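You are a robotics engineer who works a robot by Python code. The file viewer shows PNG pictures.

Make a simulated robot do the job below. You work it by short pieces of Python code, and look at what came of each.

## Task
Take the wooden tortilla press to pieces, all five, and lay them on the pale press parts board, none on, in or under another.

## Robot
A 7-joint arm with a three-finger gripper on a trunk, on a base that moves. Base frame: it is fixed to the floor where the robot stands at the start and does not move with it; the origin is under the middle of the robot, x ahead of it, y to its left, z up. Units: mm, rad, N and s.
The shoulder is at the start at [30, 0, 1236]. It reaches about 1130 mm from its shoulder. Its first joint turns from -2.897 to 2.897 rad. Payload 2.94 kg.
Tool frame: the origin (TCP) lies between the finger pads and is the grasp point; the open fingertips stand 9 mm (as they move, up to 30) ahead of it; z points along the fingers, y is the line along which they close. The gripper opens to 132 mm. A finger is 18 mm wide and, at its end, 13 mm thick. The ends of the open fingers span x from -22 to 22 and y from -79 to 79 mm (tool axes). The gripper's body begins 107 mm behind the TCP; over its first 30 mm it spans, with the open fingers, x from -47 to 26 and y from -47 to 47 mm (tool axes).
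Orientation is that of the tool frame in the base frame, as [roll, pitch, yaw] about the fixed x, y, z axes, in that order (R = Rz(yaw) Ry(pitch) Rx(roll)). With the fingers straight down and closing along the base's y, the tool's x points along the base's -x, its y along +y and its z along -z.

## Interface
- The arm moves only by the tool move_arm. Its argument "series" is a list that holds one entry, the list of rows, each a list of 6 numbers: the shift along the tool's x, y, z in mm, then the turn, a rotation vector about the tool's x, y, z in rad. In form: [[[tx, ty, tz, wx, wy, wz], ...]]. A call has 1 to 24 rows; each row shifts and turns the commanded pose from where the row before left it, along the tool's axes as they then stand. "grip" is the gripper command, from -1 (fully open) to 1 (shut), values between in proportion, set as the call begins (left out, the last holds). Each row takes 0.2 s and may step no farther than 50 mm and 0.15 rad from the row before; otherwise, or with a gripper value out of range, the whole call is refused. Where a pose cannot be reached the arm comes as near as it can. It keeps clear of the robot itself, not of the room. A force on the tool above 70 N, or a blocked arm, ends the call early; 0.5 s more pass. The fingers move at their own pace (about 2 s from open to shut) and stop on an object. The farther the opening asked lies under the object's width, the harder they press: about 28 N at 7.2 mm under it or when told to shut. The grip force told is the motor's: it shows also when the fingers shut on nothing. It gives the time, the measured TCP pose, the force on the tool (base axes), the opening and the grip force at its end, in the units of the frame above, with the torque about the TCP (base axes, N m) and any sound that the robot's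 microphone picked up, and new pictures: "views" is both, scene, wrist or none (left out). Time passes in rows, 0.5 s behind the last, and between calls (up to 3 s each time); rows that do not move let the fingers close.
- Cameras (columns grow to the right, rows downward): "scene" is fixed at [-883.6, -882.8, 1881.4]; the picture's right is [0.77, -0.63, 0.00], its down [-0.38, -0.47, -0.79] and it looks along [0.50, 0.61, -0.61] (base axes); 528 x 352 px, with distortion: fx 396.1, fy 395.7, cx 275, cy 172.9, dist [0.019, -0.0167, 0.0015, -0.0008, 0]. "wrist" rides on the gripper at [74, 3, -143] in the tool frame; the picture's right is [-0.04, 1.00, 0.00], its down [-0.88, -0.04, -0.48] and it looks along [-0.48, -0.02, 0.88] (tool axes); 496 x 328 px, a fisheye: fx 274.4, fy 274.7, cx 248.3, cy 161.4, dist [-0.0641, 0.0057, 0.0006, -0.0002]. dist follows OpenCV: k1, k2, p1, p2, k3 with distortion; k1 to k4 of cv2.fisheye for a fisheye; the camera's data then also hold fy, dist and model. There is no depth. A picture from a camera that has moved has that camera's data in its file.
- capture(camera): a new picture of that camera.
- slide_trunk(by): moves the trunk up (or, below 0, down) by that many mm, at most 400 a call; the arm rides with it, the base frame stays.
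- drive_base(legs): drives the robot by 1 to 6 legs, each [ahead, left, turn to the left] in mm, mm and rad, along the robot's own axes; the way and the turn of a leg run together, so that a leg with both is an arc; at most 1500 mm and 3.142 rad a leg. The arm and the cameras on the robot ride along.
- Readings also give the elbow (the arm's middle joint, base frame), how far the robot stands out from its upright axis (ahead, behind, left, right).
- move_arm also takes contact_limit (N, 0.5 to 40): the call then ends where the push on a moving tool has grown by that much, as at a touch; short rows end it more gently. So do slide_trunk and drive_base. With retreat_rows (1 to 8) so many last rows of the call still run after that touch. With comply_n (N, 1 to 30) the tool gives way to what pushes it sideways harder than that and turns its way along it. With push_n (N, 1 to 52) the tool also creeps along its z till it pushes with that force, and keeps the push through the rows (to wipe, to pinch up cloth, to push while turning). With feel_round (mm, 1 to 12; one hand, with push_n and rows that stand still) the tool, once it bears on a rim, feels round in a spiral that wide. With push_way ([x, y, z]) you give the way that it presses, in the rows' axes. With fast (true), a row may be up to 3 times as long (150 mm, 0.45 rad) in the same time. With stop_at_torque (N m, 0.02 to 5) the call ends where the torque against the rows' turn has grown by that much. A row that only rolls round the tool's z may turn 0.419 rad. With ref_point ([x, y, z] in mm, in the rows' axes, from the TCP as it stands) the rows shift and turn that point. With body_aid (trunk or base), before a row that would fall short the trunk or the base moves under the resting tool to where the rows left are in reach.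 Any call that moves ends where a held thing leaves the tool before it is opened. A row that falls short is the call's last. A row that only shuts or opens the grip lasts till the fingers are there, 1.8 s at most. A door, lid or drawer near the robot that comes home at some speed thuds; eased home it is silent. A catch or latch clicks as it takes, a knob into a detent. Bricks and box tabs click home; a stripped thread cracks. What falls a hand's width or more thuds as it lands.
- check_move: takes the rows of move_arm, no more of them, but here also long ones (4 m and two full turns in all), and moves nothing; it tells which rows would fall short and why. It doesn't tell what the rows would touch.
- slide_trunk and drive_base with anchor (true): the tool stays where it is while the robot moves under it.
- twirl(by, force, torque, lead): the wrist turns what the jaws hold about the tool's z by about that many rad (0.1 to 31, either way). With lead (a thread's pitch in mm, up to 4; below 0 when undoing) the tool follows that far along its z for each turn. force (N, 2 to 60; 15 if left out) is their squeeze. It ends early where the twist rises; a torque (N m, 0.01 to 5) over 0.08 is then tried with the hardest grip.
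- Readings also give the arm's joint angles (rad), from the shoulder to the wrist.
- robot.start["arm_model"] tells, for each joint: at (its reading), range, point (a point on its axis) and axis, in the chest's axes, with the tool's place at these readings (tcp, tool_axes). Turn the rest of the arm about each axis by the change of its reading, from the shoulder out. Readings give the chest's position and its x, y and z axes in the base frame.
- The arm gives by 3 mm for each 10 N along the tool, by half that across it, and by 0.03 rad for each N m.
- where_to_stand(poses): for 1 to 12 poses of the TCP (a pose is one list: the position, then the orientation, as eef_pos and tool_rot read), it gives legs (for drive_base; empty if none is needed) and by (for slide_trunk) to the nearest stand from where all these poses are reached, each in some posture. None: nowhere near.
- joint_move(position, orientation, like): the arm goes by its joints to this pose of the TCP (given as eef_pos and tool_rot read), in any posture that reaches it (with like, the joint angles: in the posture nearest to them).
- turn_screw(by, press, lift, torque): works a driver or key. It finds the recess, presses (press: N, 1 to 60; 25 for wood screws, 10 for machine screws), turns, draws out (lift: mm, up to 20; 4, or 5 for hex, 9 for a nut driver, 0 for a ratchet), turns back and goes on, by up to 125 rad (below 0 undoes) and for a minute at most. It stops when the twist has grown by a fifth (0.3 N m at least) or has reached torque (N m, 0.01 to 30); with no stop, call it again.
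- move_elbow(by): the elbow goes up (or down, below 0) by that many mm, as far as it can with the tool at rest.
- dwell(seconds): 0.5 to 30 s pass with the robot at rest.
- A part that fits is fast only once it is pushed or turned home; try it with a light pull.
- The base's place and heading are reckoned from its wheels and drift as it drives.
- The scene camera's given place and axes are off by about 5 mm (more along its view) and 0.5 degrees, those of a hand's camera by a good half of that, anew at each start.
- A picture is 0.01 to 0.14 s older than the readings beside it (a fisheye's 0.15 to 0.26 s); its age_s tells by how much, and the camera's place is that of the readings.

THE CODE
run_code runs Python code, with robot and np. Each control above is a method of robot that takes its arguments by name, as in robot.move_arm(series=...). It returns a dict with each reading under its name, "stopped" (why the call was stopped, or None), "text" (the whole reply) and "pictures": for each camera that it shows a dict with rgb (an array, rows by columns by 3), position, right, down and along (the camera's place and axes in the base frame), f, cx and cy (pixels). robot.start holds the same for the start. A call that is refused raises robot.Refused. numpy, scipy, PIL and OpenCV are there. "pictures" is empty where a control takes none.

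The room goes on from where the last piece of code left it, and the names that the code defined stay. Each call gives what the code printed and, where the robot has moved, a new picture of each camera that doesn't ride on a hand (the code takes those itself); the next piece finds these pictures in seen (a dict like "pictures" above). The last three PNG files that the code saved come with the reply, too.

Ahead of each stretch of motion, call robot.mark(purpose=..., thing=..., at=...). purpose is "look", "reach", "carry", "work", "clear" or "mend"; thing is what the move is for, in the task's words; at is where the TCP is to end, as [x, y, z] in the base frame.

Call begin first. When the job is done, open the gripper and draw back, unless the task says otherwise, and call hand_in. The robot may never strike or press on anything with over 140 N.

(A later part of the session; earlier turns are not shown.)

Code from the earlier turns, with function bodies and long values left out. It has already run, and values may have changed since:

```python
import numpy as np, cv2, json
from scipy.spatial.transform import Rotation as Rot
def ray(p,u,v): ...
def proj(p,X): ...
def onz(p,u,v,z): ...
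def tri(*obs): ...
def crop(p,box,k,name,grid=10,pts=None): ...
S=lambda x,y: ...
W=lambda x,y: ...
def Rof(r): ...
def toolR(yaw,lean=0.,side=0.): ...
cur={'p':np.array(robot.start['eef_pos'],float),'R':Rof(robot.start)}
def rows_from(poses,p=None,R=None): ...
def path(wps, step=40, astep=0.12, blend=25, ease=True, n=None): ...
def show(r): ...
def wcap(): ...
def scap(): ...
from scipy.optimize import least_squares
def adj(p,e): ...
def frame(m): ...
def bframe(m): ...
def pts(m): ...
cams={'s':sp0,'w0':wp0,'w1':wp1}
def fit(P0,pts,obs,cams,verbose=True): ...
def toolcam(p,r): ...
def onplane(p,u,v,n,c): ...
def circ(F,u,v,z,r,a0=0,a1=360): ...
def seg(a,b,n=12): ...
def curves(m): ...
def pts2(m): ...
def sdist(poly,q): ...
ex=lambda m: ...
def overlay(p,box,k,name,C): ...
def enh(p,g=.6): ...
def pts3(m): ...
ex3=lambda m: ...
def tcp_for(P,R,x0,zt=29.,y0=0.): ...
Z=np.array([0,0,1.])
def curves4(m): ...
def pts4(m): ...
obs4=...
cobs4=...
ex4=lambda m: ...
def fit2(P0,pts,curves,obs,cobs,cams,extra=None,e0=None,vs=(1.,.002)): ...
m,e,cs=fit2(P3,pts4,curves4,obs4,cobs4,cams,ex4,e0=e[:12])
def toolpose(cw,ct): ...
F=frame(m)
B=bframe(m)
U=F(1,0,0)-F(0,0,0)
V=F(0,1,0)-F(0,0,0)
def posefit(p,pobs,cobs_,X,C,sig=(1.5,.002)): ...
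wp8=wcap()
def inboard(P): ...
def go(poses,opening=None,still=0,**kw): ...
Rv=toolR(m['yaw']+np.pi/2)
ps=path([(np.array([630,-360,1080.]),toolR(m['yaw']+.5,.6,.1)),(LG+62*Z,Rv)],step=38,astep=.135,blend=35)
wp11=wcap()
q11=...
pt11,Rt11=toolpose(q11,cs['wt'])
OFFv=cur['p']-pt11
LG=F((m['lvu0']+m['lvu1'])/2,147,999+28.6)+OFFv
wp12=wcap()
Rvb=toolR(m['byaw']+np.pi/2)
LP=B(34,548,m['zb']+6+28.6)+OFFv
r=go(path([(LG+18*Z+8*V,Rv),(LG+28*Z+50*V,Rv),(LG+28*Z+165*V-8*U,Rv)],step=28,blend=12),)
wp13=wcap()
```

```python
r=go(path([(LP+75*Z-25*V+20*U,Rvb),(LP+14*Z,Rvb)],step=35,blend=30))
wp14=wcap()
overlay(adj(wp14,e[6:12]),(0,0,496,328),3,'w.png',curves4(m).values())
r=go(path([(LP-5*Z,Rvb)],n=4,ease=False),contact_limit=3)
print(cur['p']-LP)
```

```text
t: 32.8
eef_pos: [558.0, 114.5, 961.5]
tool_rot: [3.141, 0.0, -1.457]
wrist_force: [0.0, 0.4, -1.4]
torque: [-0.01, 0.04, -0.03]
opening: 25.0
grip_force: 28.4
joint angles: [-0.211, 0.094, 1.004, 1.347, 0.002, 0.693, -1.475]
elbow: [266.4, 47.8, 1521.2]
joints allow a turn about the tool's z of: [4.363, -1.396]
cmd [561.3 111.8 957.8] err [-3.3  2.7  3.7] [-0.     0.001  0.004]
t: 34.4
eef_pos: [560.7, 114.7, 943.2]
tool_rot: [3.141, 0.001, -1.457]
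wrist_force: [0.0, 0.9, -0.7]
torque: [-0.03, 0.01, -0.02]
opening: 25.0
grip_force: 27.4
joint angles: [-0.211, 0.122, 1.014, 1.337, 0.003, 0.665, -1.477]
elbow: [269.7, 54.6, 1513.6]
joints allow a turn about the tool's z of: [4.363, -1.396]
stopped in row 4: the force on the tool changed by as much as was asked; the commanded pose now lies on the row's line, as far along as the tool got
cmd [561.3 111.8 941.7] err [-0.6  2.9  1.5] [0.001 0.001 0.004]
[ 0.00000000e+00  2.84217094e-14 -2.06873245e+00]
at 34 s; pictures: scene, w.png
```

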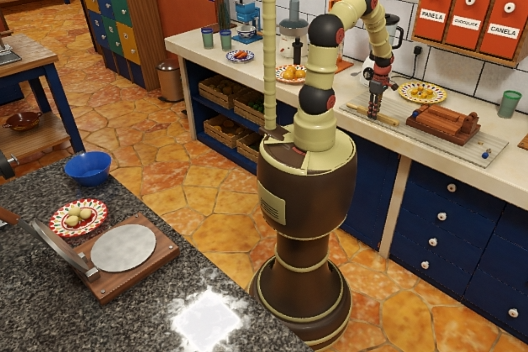

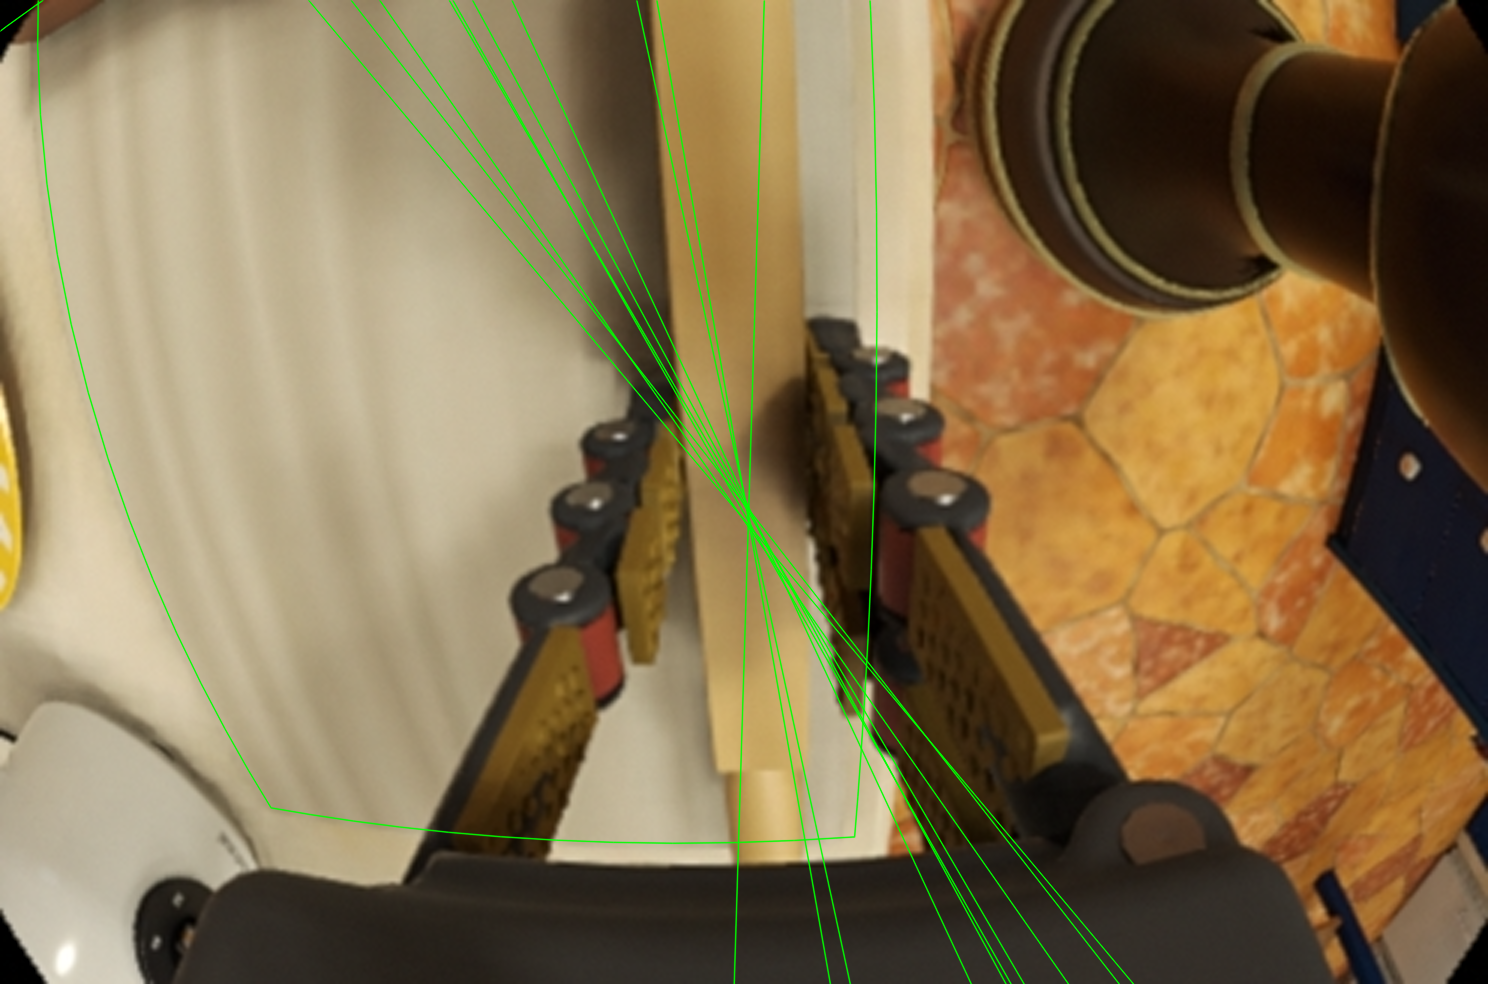

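```python
cams['w11']=wp11;cams['w13']=wp13;cams['w8']=wp8
def curves5(m):
    C=curves4(m);F=frame(m)
    for k,sg in(('hs0',-1),('hs1',1)):
        an=.06   # seen from nearly straight above in w13
        C[k]=seg(F(m['hu'],m['hv']+sg*m['hr2']*np.cos(an),m['hz']+sg*m['hr2']*np.sin(an)),F(m['hu']+m['hl2'],m['hv']+sg*m['hr2']*np.cos(an),m['hz']+sg*m['hr2']*np.sin(an)),3)
    C['ks1']=seg(F(m['hcu'],m['hv']+m['hcr'],m['hz']+1),F(m['hcu2'],m['hv']+m['hcr'],m['hz']+1),3)
    return C
def pts5(m):
    X=pts4(m);F=frame(m);X['pbl']=F(m['pu1'],m['pv1'],m['pz']);X['pbr']=F(m['pu1'],m['pv0'],m['pz']);X['blt']=F(m['D'],m['L'],m['zt']);return X
obs5=obs4+[('plt','w13',332.7,21.8),('flt','w13',330,64),('pbl','w13',136.3,34,.9),('blt','w13',146.3,73.7,.9),('prt','w11',331,4),('pbr','w11',158.3,12.3),
('r1a','w8',222.5,86),('r1b','w8',243.3,81.2),('r2a','w8',273,84.2),('r2b','w8',291.3,80.6),('bnr','w8',157.3,45.3),('frt','w8',356.5,87.5,1.),('frb','w8',344.5,51.5,1.),('bfr','w8',217.7,116.8,1.),('brt','w8',312.5,118.5,1.)]
cobs5=cobs4+[('hs0','w13',300,27),('hs0','w13',307,27.8),('hs1','w13',300,54),('hs1','w13',307,54),('hf','w13',315,42),('hcu','w13',297,45),('hcu','w13',295.3,26),('hcu2','w13',273,45),('ks1','w13',285,60.5),
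('pls','w13',280,20),('pls','w13',310,20.7),('bls','w13',280,63),('bls','w13',320,63.7),('bft','w13',330.5,40),('pls','w11',275,172.3),('pls','w11',220,174.8),('pft','w11',331,80),('bls','w11',205,193),('bdb','w13',152,100),('bdb','w13',167.5,180),('bdb','w11',203,262)]
m,e,cs=fit2(dict(m),pts5,curves5,obs5,cobs5,cams,ex4,e0=e[:12])
F=frame(m);B=bframe(m);U=F(1,0,0)-F(0,0,0);V=F(0,1,0)-F(0,0,0)
print('plate corner',m['pv1']-m['hv'],m['pz']-m['hz'],'base corner',m['L']-m['hv'],m['zt']-m['hz'])
overlay(cs['w13'],(250,0,350,80),12,'a.png',curves5(m).values())
overlay(cs['w3'],(420,50,496,130),12,'b.png',curves5(m).values())
crop(enh(wp8,.6),(255,95,310,150),16,'c.png',grid=5)
```

```text
ox=649.1(0.9) oy=-296.3(0.8) yaw=0.112(0.003) zb=912.7(1.2) zt=946.6(1.1) L=272.5(0.9) D=175.6(0.9) pu=4.1(0.4) pv0=46.8(0.4) pv1=231.7(0.8) pz=970.7(1.1) lu=41.6(0.6) lv=29.0(0.3) lz=1009.5(1.1) hu=22.0(0.4) hv=250.2(0.8) hz=963.2(1.2) bx=588.6(1.2) by=-432.7(1.1) byaw=0.108(0.003) BD=259.1(1.3) BL=733.0(3.1) r1u=115.8(1.0) r1v=33.2(0.5) r2u=152.2(1.0) r2v=83.3(0.6) rz=916.8(1.5) cu=57.4(0.6) cv0=4.2(0.4) hl=14.9(0.7) hr=12.1(0.2) cr=15.6(0.2) cu2=73.3(0.6) cu3=100.5(1.1) cu4=118.1(0.7) lvu0=75.7(0.5) lvu1=100.7(0.7) lvz0=995.8(1.1) lvz1=1023.3(1.1) lvv1=238.7(1.0) lvv2=307.4(2.1) lvr=11.0(30.0) lvs=-0.2(0.2) ribu0=75.6(0.6) ribu1=100.0(1.3) ribv0=79.7(0.6) ribv1=214.3(0.9) ribz=993.5(1.2) hcu=37.6(0.4) hcu2=57.0(0.5) hcr=17.6(0.3) pu1=171.9(0.8) postz=1008.9(1.1) z0=8.4(0.6) z1=28.5(0.8) pw=8.6(0.1) pc=13.0(0.2) yo=0.1(0.2) hr2=11.9(0.2) hl2=14.9(0.6) pzb=948.6(1.1) z2=28.2(0.9) rw=9.7(0.2) rd=3.7(0.4) rh=10.6(0.5) kz=975.0(30.0)
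s [ 1.5  1.9 -1.7] [-0.0047  0.0024  0.0103]
mount [ 0.5 -0.2 -1.4] [ 0.0032 -0.0035  0.0053]
w0 [-0.6  0.4  0.6] [-0.0002 -0.001   0.0001]
w1 [ 0.2  0.3 -0.1] [-0.0003 -0.0002 -0.0004]
w2 [ 0.5  0.3 -1.4] [ 0.0023 -0.0002  0.0016]
wt [-0.  -0.1  0.4] [ 0.0004 -0.0003  0.0017]
w3 [-0.2 -0.1 -0.2] [ 0.0008 -0.     -0.0014]
w11 [-0.6  0.4 -1.6] [-0.0009 -0.0009 -0.    ]
w13 [ 0.3 -0.8  2.3] [ 0.0006  0.0013 -0.0002]
w8 [ 0.4 -0.5  0. ] [-0.0021  0.0008 -0.0003]
[('prt', 'w1', [0.2, 2.2]), ('bfr', 's', [0.1, -2.1]), ('flb', 'w2', [-2.0, -1.0]), ('lvend2', 'w2', [-2.0, 0.5]), ('lvend0', 'w1', [-2.2, -0.1]), ('ch', 'w3', [-0.2, -3.2]), ('frb', 'w8', [-1.5, -2.6])]
[(('lb', 'w2', 235.5, 121), 2.0), (('ltf', 'w0', 340, 265.5), 2.2), (('hb', 'w2', 424, 83.5), -2.1), (('bfb', 'w3', 400, 8.5), 2.1), (('bdb', 'w13', 152, 100), 2.2)]
plate corner -18.480624283959145 7.5197161592057 base corner 22.319774486526 -16.60239509642713
at 34 s; pictures: a.png, b.png, c.png
```

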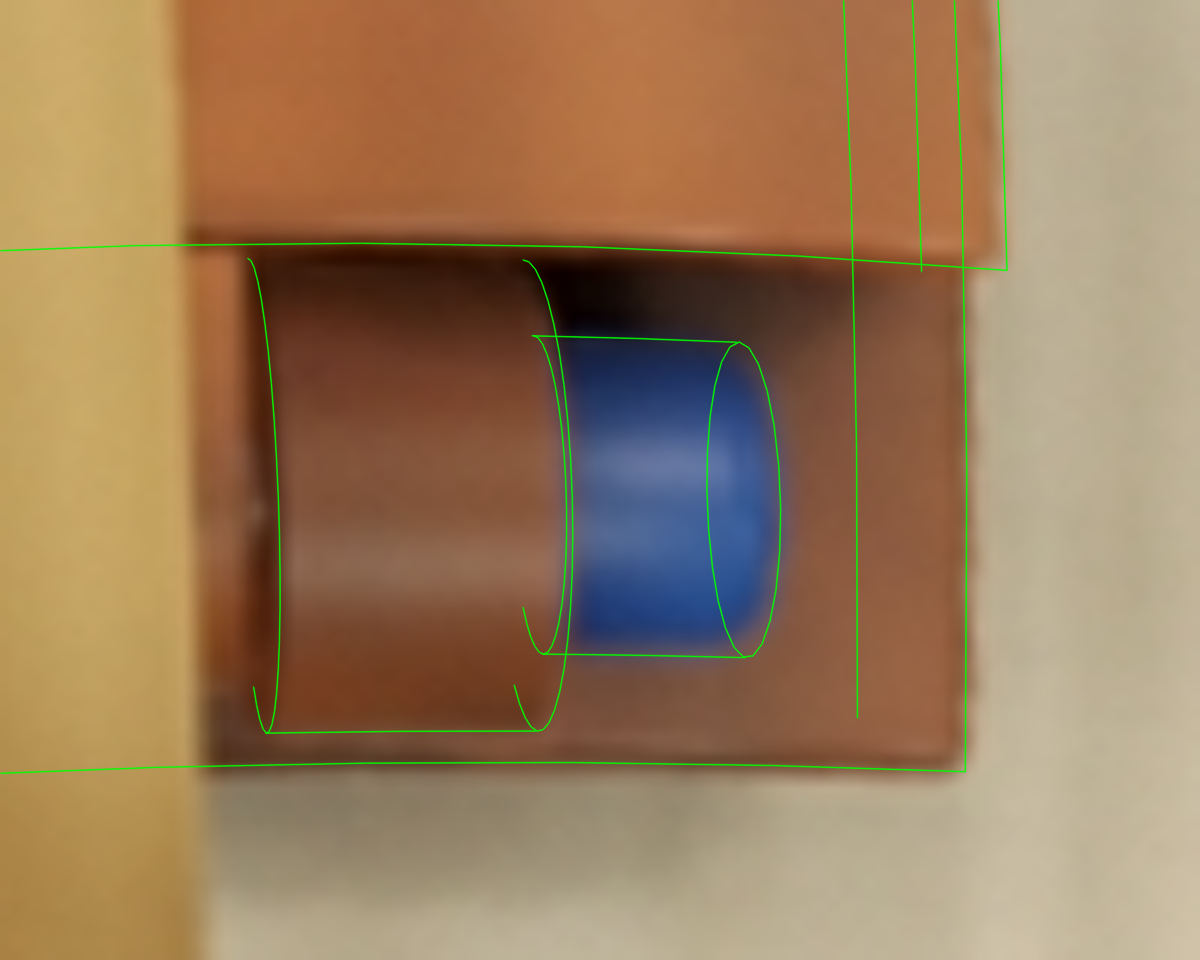

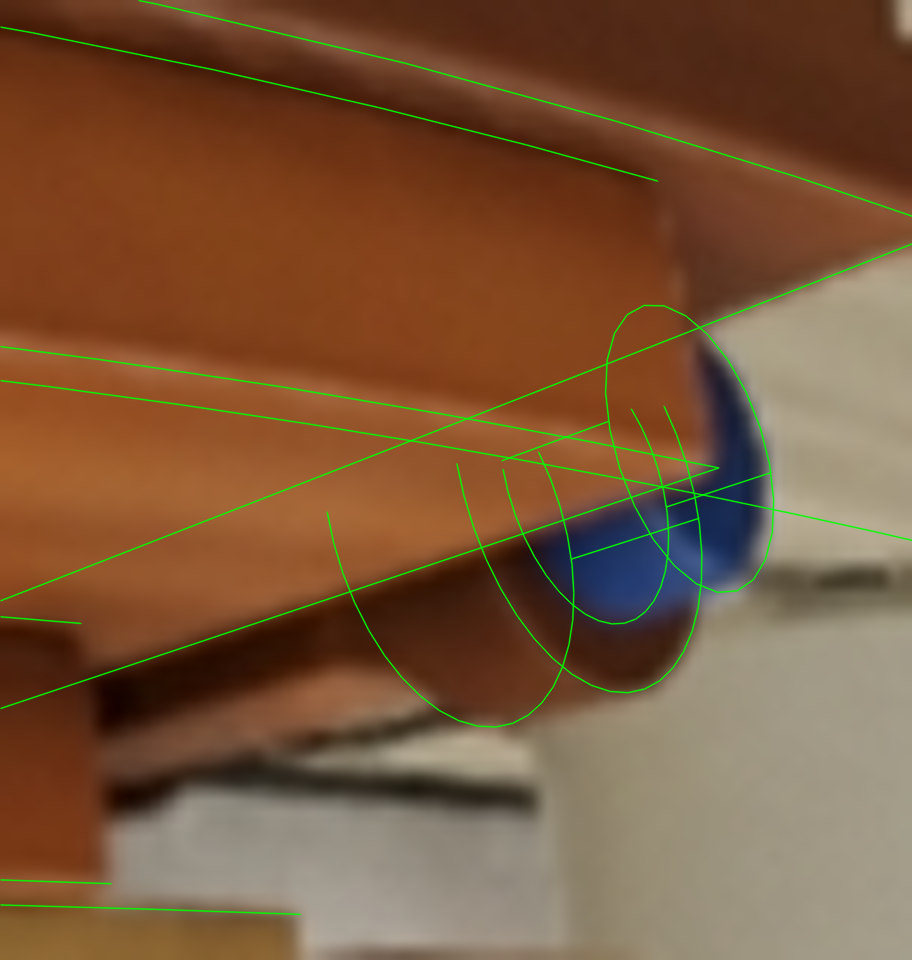

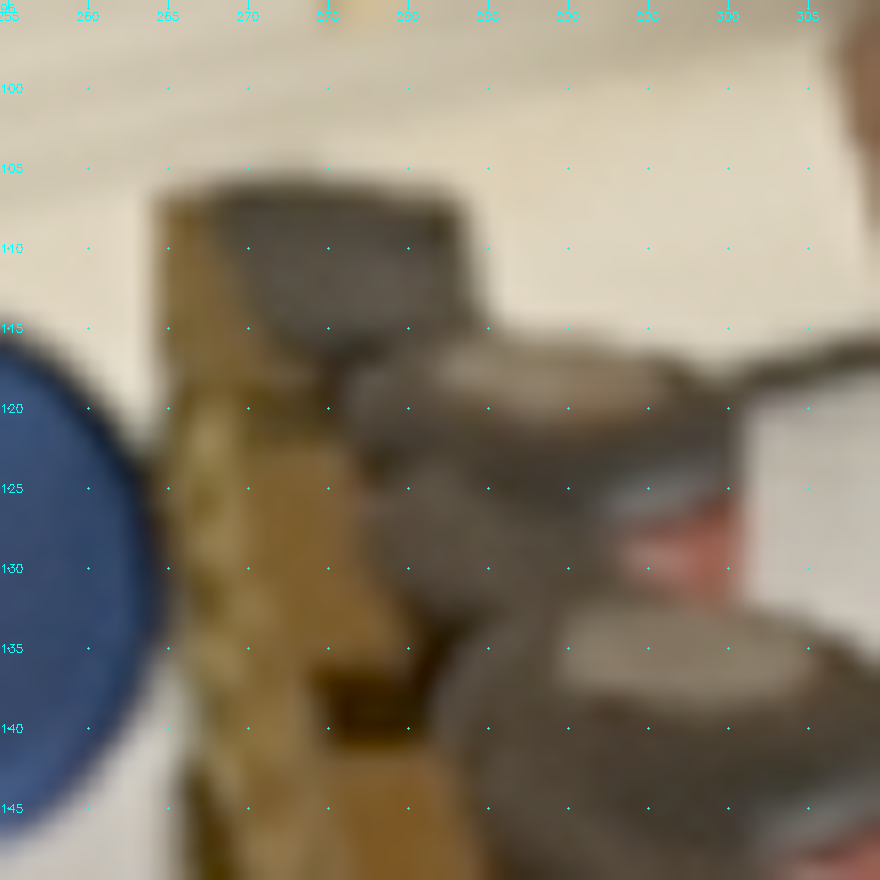

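```python
b=np.radians(35);ph=np.radians(17)
zt=-np.sin(b)*V-np.cos(b)*Z;y0=np.cos(b)*V-np.sin(b)*Z;x0=-U
Rh=np.stack([np.cos(ph)*x0-np.sin(ph)*y0,np.cos(ph)*y0+np.sin(ph)*x0,zt],1)
Pr=F(m['hu']+1.2,m['hv'],m['hz'])+12*y0
want=np.array([-10.5,12.25,28.3-3.])   # where the head's front rim is to lie in the tool frame
HG=Pr-Rh@want
OFFh=np.array([1.,-3.5,-2.5])
preH=HG+OFFh-30*zt
p0=cur['p'].copy()
robot.mark(purpose='clear',thing='lever of the tortilla press',at=(p0+50*Z).round().tolist())
r=go([(p0,Rvb)]*3+[(p0+6*Z,Rvb),(p0+25*Z,Rvb),(p0+50*Z,Rvb)],opening=42)
wp15=wcap()
ps=path([(0.5*(p0+preH)+np.array([0,10,70.]),Rot.from_matrix(Rvb).as_matrix()@Rot.from_rotvec(.55*Rot.from_matrix(Rvb.T@Rh).as_rotvec()).as_matrix()),(preH-22*zt,Rh),(preH,Rh)],step=35,astep=.13,blend=20)
print(len(ps),HG,robot.check_move(series=[rows_from(ps+[(preH+30*zt,Rh),(preH+30*zt-45*U,Rh)])])['text'])
robot.mark(purpose='reach',thing='hinge pin of the tortilla press',at=(HG+OFFh).round().tolist())
r=go(ps,opening=31.5,still=1)
wp16=wcap();sp16=scap()
C=curves5(m)
overlay(adj(wp16,e[6:12]),(130,0,380,220),6,'w.png',[C[k] for k in('hf','hb','hcu','hcu2','pls','bls')]+[seg(F(0,200,m['zt']),F(0,m['L'],m['zt'])),seg(F(m['pu'],180,m['pz']),F(m['pu'],m['pv1'],m['pz']))])
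crop(enh(wp16,.8),(185,50,325,180),9,'a.png',grid=5)
crop(sp16,(330,70,520,180),7,'s.png',grid=0)
```

```text
t: 36.7
eef_pos: [561.4, 114.5, 993.4]
tool_rot: [3.141, 0.0, -1.457]
wrist_force: [0.3, -0.2, 0.1]
torque: [-0.03, 0.01, -0.02]
opening: 41.7
grip_force: 0.1
joint angles: [-0.209, 0.059, 0.969, 1.363, 0.002, 0.745, -1.477]
elbow: [247.8, 46.1, 1537.5]
joints allow a turn about the tool's z of: [4.363, -1.396]
cmd [561.3 111.8 991.7] err [0.1 2.7 1.7] [-0.     0.001  0.004]
14 [636.39679484 -33.62906119 985.51105476] every row is in reach
t: 40.0
eef_pos: [634.4, -18.4, 1009.2]
tool_rot: [-2.545, -0.172, -2.782]
wrist_force: [0.0, 0.7, 0.8]
torque: [0.0, 0.0, -0.02]
opening: 31.7
grip_force: 0.0
joint angles: [-0.223, 0.206, 1.028, 1.103, -0.738, 1.023, 0.281]
elbow: [293.4, 59.5, 1490.1]
joints allow a turn about the tool's z of: [2.793, -3.316]
cmd [ 635.5  -20.  1007.6] err [-1.1  1.6  1.6] [-0.007  0.001  0.003]
at 40 s; pictures: scene, w.png, a.png, s.png
```

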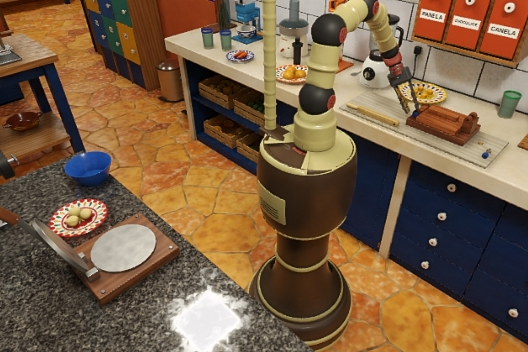

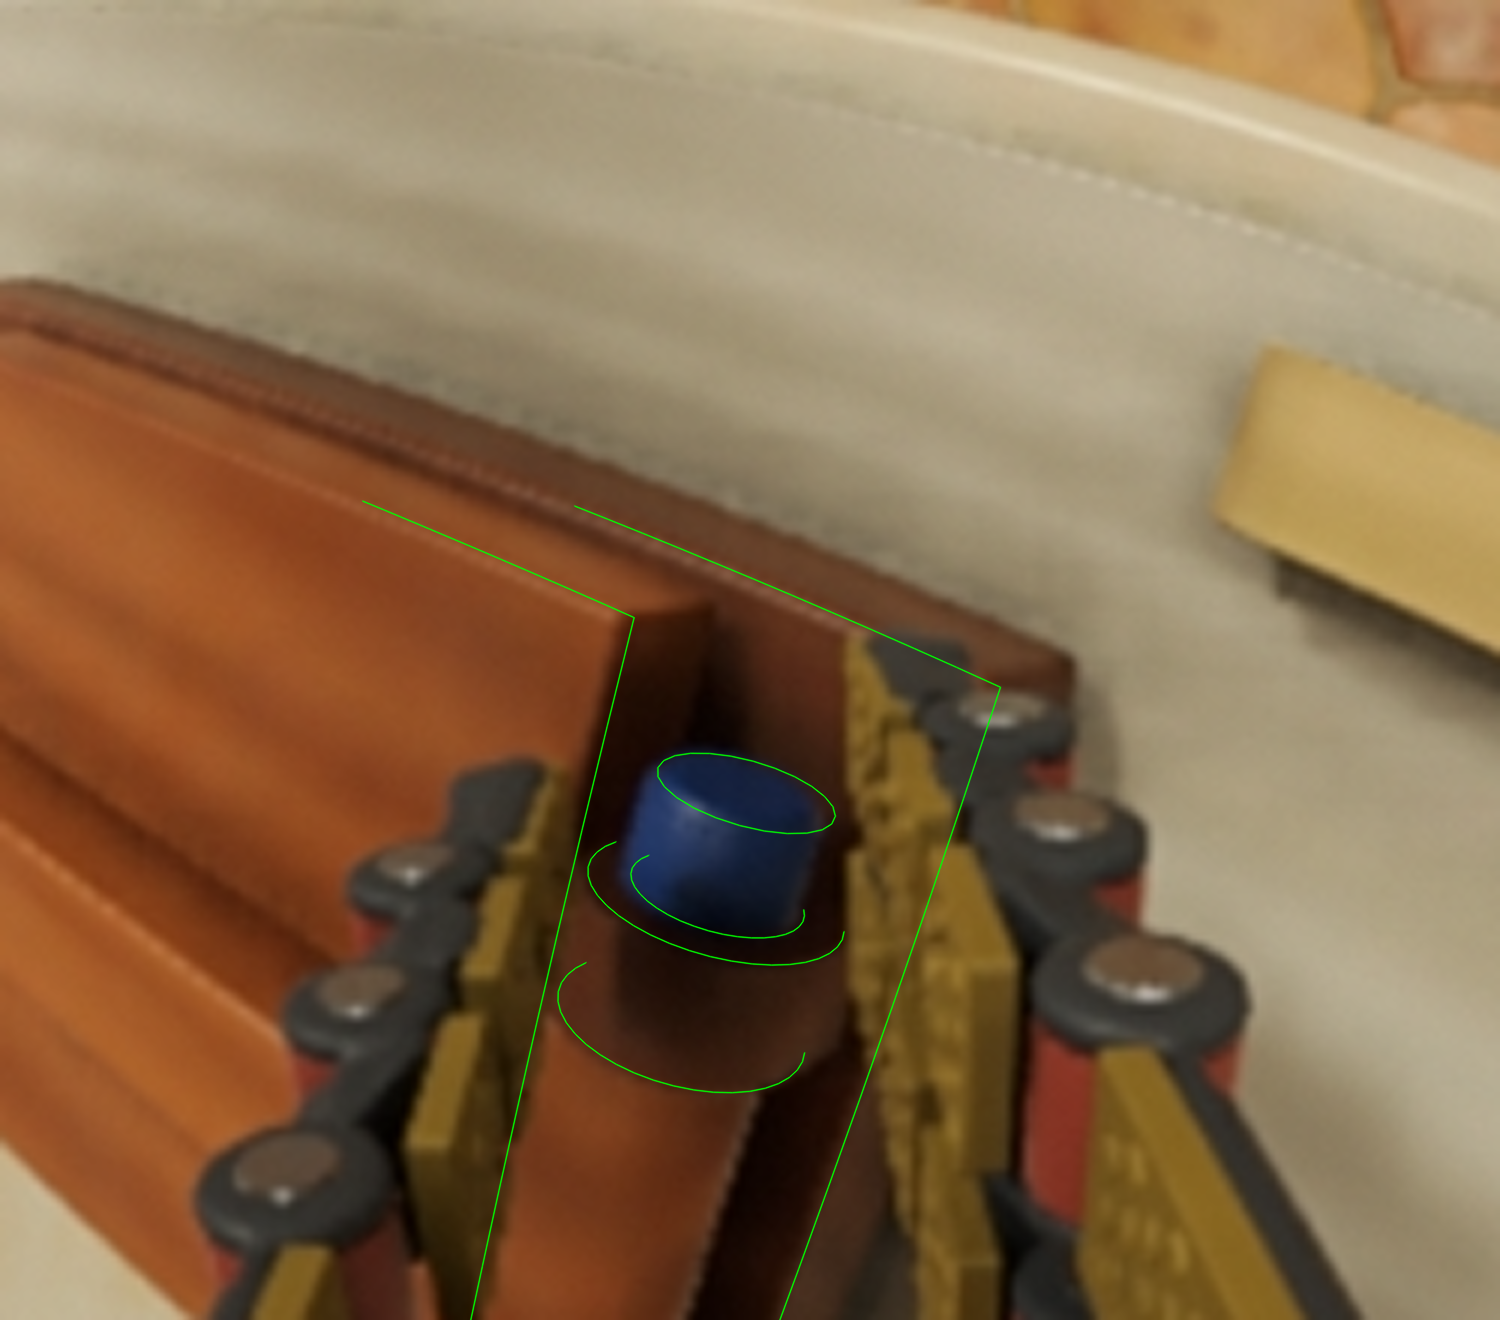

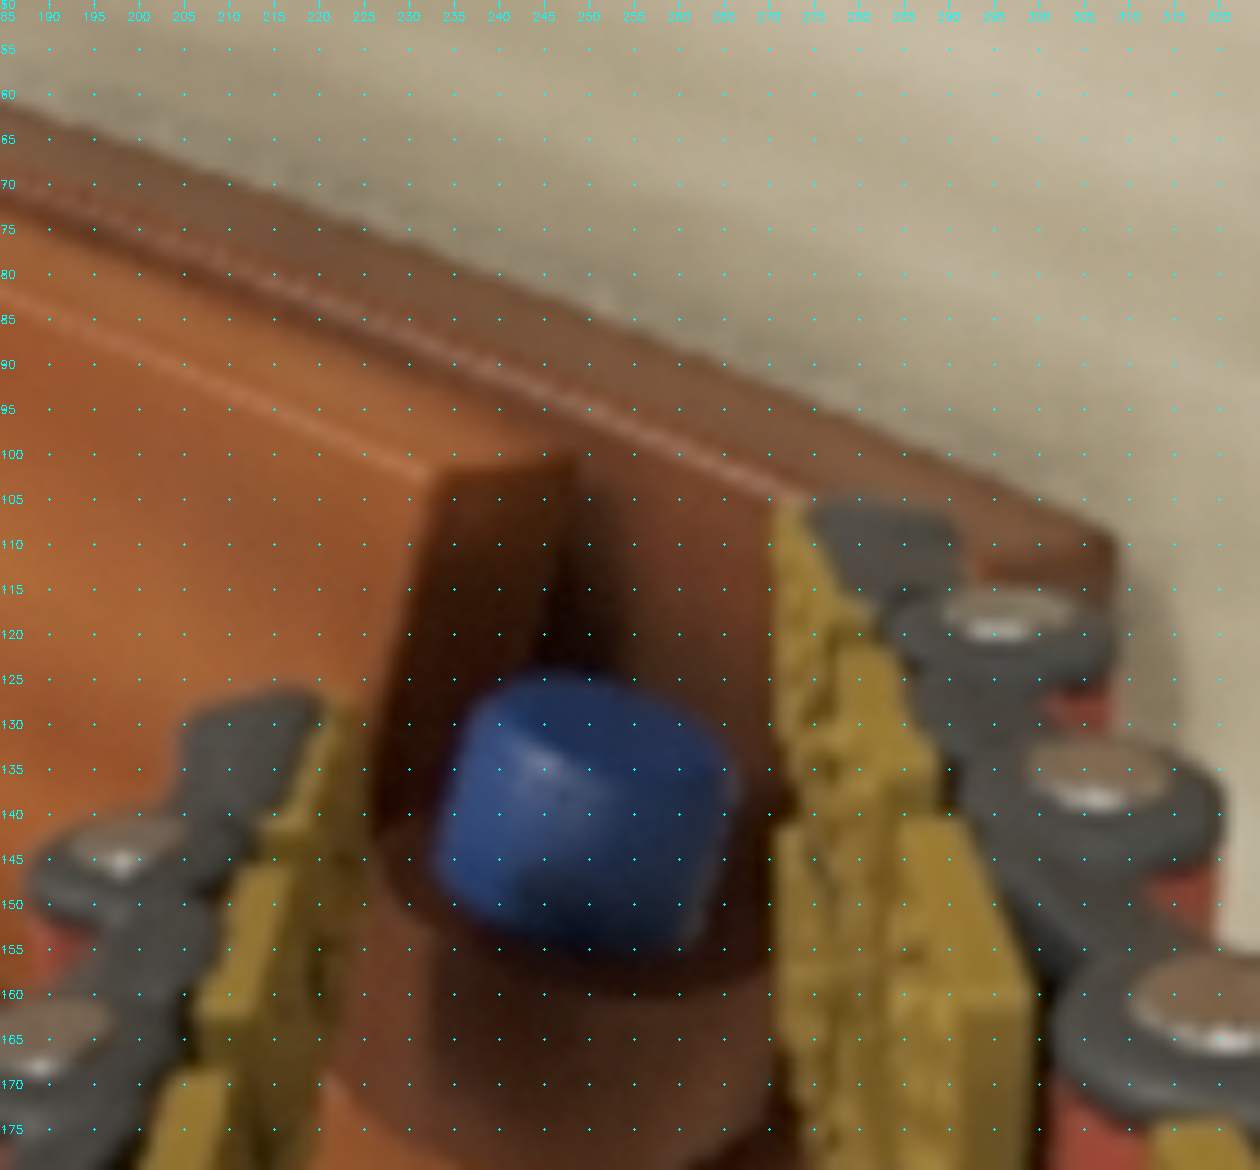

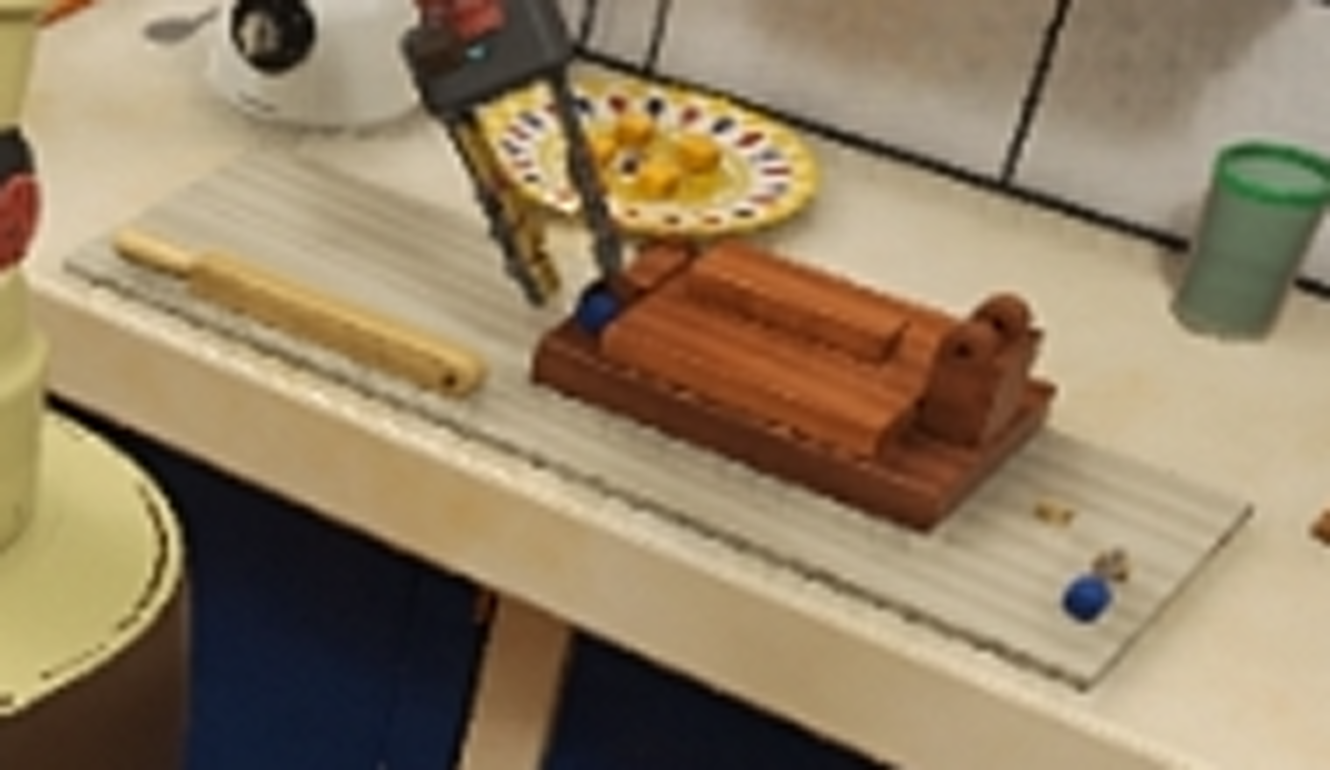

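```python
q16=posefit(wp16,[('plt',232.5,102.7),('plb',248.7,100),('flb',308.7,109)],[('pls',229,118),('pls',226,135),('pft',200,88),('bft',200,74),('bft',260,98.5),('bfb',200,66),('bfb',260,88.5),
('hf',246,123.8),('hf',256,125.5),('hf',266.9,137),('hf',237,129),('hb',232.8,147),('hb',241,153.5),('hb',253,156),('hb',260,154.5),('hcu',228,148),('hcu',258,160.3),('hcu2',221,168.5),('hcu2',266,175)],pts5(m),curves5(m))
pt16,Rt16=toolpose(q16,cs['wt']);print(pt16,cur['p']-pt16,Rot.from_matrix(Rt16@cur['R'].T).as_rotvec())
now=Rt16.T@(Pr-pt16);print('rim now',now,'want',want)
Ps=F(m['hu']+6.5,m['hv'],m['hz'])-12*y0;print('side',Rt16.T@(Ps-pt16))
print('plate corner',Rt16.T@(F(m['hu']+5,m['pv1'],m['pz'])-pt16))
overlay(q16,(185,50,325,180),9,'a.png',[C[k] for k in('hf','hb','hcu','hcu2','pls','bls')]+[seg(F(0,200,m['zt']),F(0,m['L'],m['zt'])),seg(F(m['pu'],180,m['pz']),F(m['pu'],m['pv1'],m['pz']))])
print(proj(cs['wt'],[[8.6,-15.9,28.3],[-8.6,-15.9,28.3],[21.6,15.9,28.3],[-4.4,15.9,28.3]]))
```

```text
corr [ 9.8560e-01 -6.2600e-02  1.6394e+00  1.0000e-04 -1.0000e-04  3.9000e-03] res [ 1.4 -0.9  1.5 -0.4  3.3  0.5  1.4 -0.8  0.6 -1.   0.5  0.3  1.2 -2.3
 -2.8 -0.8 -1.5 -1.8 -1.6 -0.6  0.6  1.7 -0.  -1.2 -7.7  0.7 -0.   1.1
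  0.  -0.1  2. ]
[ 636.11968604  -19.57978014 1008.43855662] [-0.64974269 -0.45021152 -0.85294053] [-0.00112699  0.00216295 -0.00186984]
rim now [-9.90913684 14.24601544 52.07670629] want [-10.5   12.25  25.3 ]
side [ -7.96618879 -10.25530948  52.08219905]
plate corner [ -4.36824257 -16.94362876  56.53338062]
[[223.76936164 126.74512759]
 [225.9247221  149.68102253]
 [270.57443382 106.09766221]
 [271.3509973  142.17281155]]
at 40 s; pictures: a.png
```

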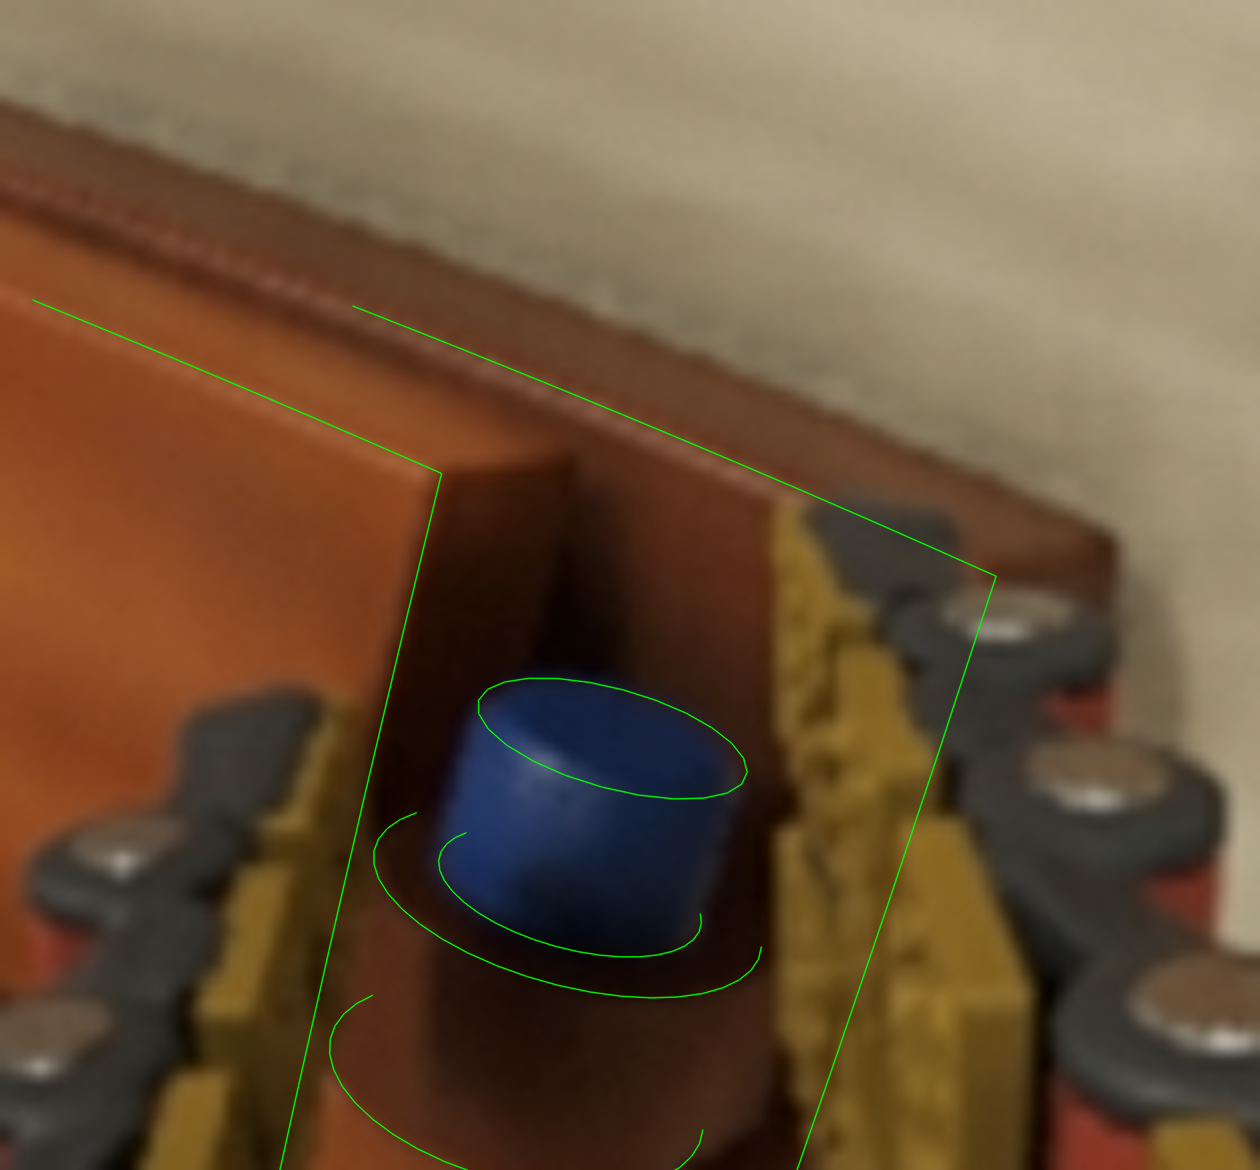

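```python
s0=cur['p'].copy()
r=go([(s0+Rh@np.array([.4,1.2,6]),Rh),(s0+Rh@np.array([.5,1.7,13]),Rh),(s0+Rh@np.array([.5,1.7,19]),Rh),(s0+Rh@np.array([.5,1.7,23]),Rh),(s0+Rh@np.array([.5,1.7,25.5]),Rh),(s0+Rh@np.array([.5,1.7,27.5]),Rh),(s0+Rh@np.array([.5,1.7,29]),Rh),(s0+Rh@np.array([.5,1.7,30.5]),Rh)],contact_limit=3)
print(Rh.T@(cur['p']-s0))
wp17=wcap()
crop(enh(wp17,.7),(185,50,325,180),9,'a.png',grid=5)
```

```text
t: 42.0
eef_pos: [634.2, -27.8, 988.4]
tool_rot: [-2.545, -0.172, -2.782]
wrist_force: [0.4, -0.3, 1.6]
torque: [0.02, 0.0, 0.0]
opening: 31.2
grip_force: 0.0
joint angles: [-0.209, 0.23, 1.042, 1.098, -0.759, 0.99, 0.297]
elbow: [303.0, 55.7, 1478.2]
joints allow a turn about the tool's z of: [2.793, -3.316]
stopped in row 6: the force on the tool changed by as much as was asked; the commanded pose now lies on the row's line, as far along as the tool got
cmd [635.8 -31.8 988.3] err [-1.6  4.   0.1] [-0.007  0.001  0.003]
[ 0.5        1.7       22.5280426]
at 42 s; pictures: scene, a.png
```

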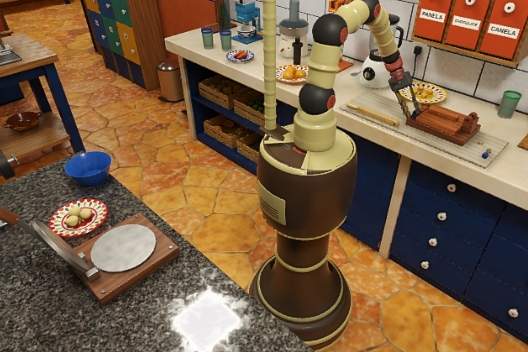

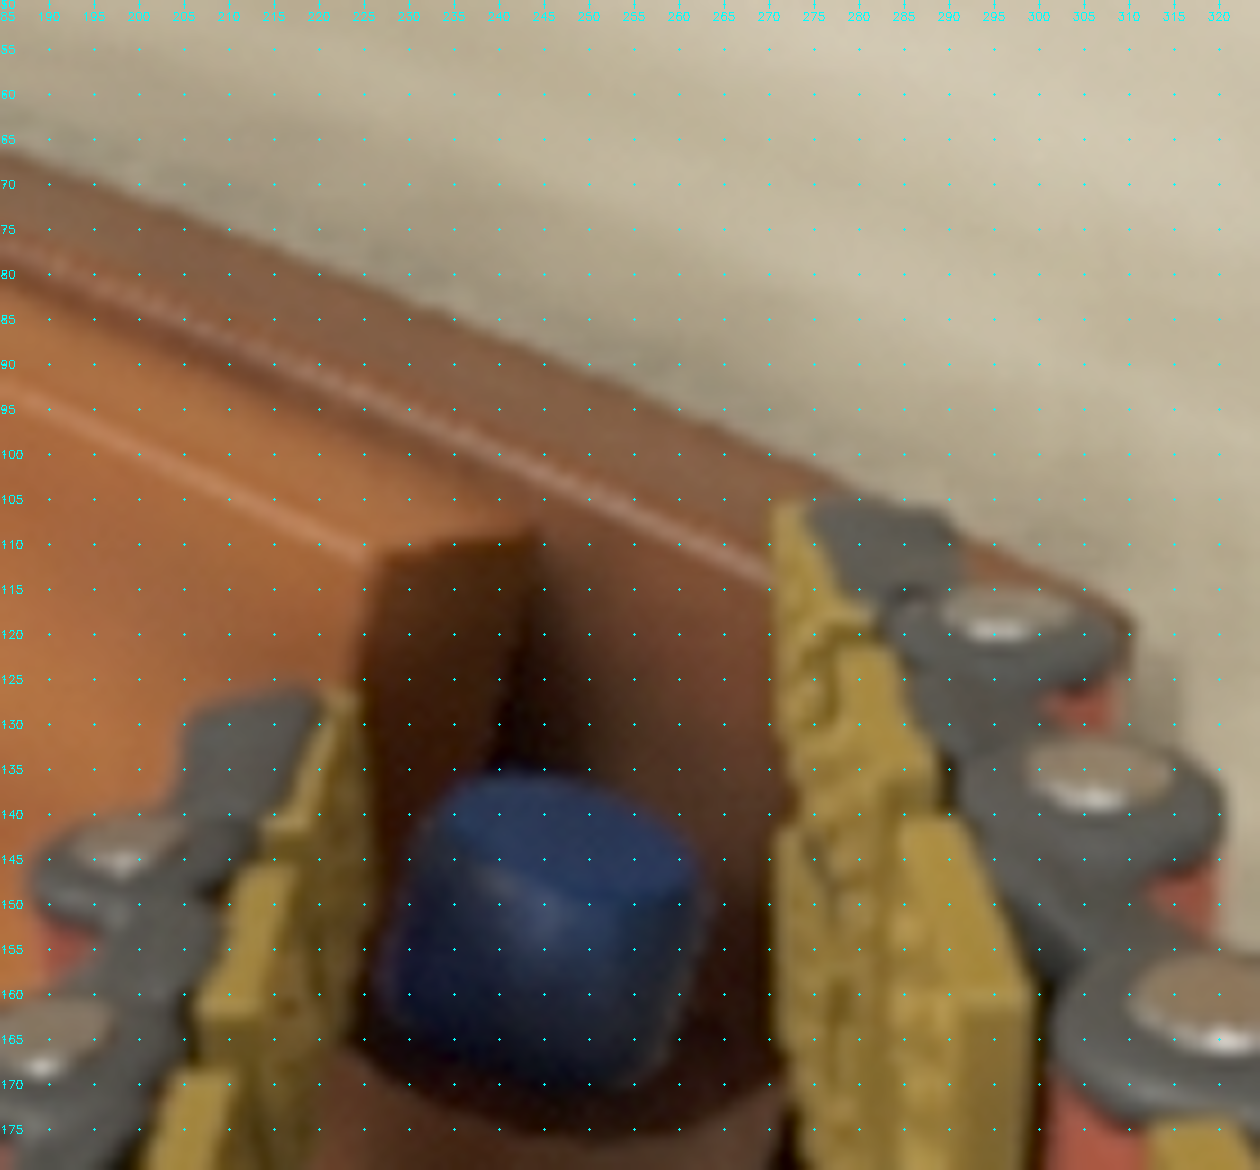

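```python
def posefit2(p,pobs,cobs_,X,C,prior,sig=(1.5,.002)):
    def res(x):
        q=adj(prior,x)
        return np.r_[np.concatenate([(proj(q,X[o[0]])[0]-o[1:3])/.7 for o in pobs]) if pobs else [],[sdist(proj(q,C[o[0]]),np.array(o[1:3]))/.45 for o in cobs_],x/np.array([sig[0]]*3+[sig[1]]*3)]
    o=least_squares(res,np.zeros(6),x_scale='jac',loss='soft_l1');print('corr',o.x.round(4),'res',o.fun.round(1));q=adj(prior,o.x);q['rgb']=p['rgb'];return q
# track image texture between the two pictures for the true travel
import itertools
A=[(232.5,102.7),(248.7,100),(308.7,109),(246,123.8),(266.9,137)];Bq=[(226.3,111.5),(244.5,108),(310.7,118.3),(241.5,134.7),(263.7,148.5)]
X3=[F(m['pu'],m['pv1'],m['pz']),F(m['pu'],m['pv1'],m['pzb']),F(0,m['L'],m['zb']),F(m['hu'],m['hv'],m['hz'])+11*zt,Pr]
X3=[ray(q16,*a_)[0]+ray(q16,*a_)[1]*np.linalg.norm(x-q16['position']) for a_,x in zip(A,X3)]
Xd={str(i):x for i,x in enumerate(X3)}
pr=dict(q16);pr['position']=q16['position']+Rh@np.array([.5,1.7,24])
q17=posefit2(wp17,[(str(i),*b_) for i,b_ in enumerate(Bq)],[],Xd,{},pr,sig=(3,.002))
pt17,Rt17=toolpose(q17,cs['wt']);print('travel',Rt16.T@(pt17-pt16))
for n_,P_ in(('rim',Pr),('side',Ps),('plate corner',F(m['hu']+5,m['pv1'],m['pz'])),('base corner',F(m['hu']+10,m['L'],m['zt'])),('lug',F(m['hcu'],m['hv'],m['hz'])+17.6*y0)): print(n_,(Rt17.T@(P_-pt17)).round(1))
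print(robot.dwell(seconds=.5)['text'])
```

```text
corr [ 1.3828e+00  1.2368e+00 -1.4251e+00  1.0000e-04  1.0000e-04 -4.0000e-04] res [-0.3  0.4  0.  -0.1 -0.3 -1.4 -0.1 -0.3  0.9  1.5  0.5  0.4 -0.5  0.
  0.1 -0.2]
travel [-0.0494232   3.08436783 22.17271651]
rim [-9.9 11.2 29.9]
side [ -7.9 -13.3  29.9]
plate corner [ -4.3 -20.   34.4]
base corner [-22.9  23.7  30.7]
lug [-25.2  12.3  29.9]
t: 42.5
eef_pos: [634.1, -27.6, 988.3]
tool_rot: [-2.545, -0.172, -2.782]
wrist_force: [0.0, -0.2, 0.4]
mean force: [0.04, -0.1, 1.01]
torque: [0.01, -0.03, -0.01]
opening: 31.2
grip_force: 0.1
joint angles: [-0.209, 0.23, 1.042, 1.098, -0.759, 0.99, 0.298]
elbow: [303.0, 55.7, 1478.2]
trunk travel left (down, up): [-298.0, 242.0]
robot x, y, heading: [-1.5, -0.7, 0.005]
stands out: [681.0, 270.0, 275.0, 270.0]
chest position: [6.7, 2.0, 1234.3]
chest axes: [[1.0, 0.0, -0.0049], [0.0, 1.0, -0.0016], [0.0049, 0.0016, 1.0]]
at 42 s; pictures: scene
```

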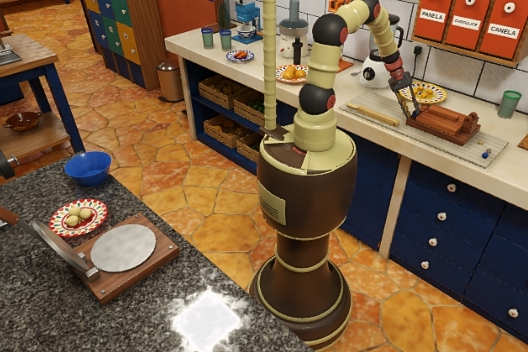

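```python
Q=Rot.from_rotvec(U*np.radians(5)).as_matrix();Cc=F(m['hu'],m['hv'],m['hz'])
o17=cur['p']-pt17
Rh2=Q@Rh
t1=Cc+Q@(pt17+Rt17@np.array([.3,-1.05,0])-Cc)+o17
r=go([(.5*(cur['p']+t1),Rot.from_rotvec(U*np.radians(2.5)).as_matrix()@Rh),(t1+Rh2[:,2]*.8,Rh2),(t1+Rh2[:,2]*2.,Rh2),(t1+Rh2[:,2]*2.8,Rh2)],contact_limit=2.5)
print(Rh2.T@(cur['p']-t1))
r=go([],opening=14,still=4)
wp18=wcap()
crop(enh(wp18,.7),(185,70,325,200),9,'a.png',grid=5)
```

```text
t: 43.8
eef_pos: [634.4, -33.3, 988.5]
tool_rot: [-2.635, -0.151, -2.767]
wrist_force: [0.6, 1.4, 0.3]
torque: [0.06, -0.01, -0.04]
opening: 31.6
grip_force: 0.4
joint angles: [-0.168, 0.208, 1.03, 1.122, -0.675, 0.932, 0.209]
elbow: [296.3, 45.6, 1490.4]
joints allow a turn about the tool's z of: [2.967, -3.316]
cmd [636.3 -36.4 987.7] err [-1.9  3.1  0.8] [-0.004  0.003  0.004]
[ 2.12788579e-14 -6.80742560e-14  2.80000000e+00]
t: 45.3
eef_pos: [634.3, -34.0, 987.1]
tool_rot: [-2.632, -0.151, -2.767]
wrist_force: [0.6, -1.5, 1.5]
mean force: [0.14, -0.08, 0.87]
torque: [-0.01, 0.03, 0.09]
opening: 22.7
grip_force: 23.1
joint angles: [-0.168, 0.208, 1.03, 1.122, -0.679, 0.932, 0.209]
elbow: [294.2, 44.9, 1486.7]
joints allow a turn about the tool's z of: [2.967, -3.316]
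cmd [636.3 -36.4 987.7] err [-2.   2.4 -0.6] [-0.006  0.002  0.004]
at 45 s; pictures: scene, a.png
```

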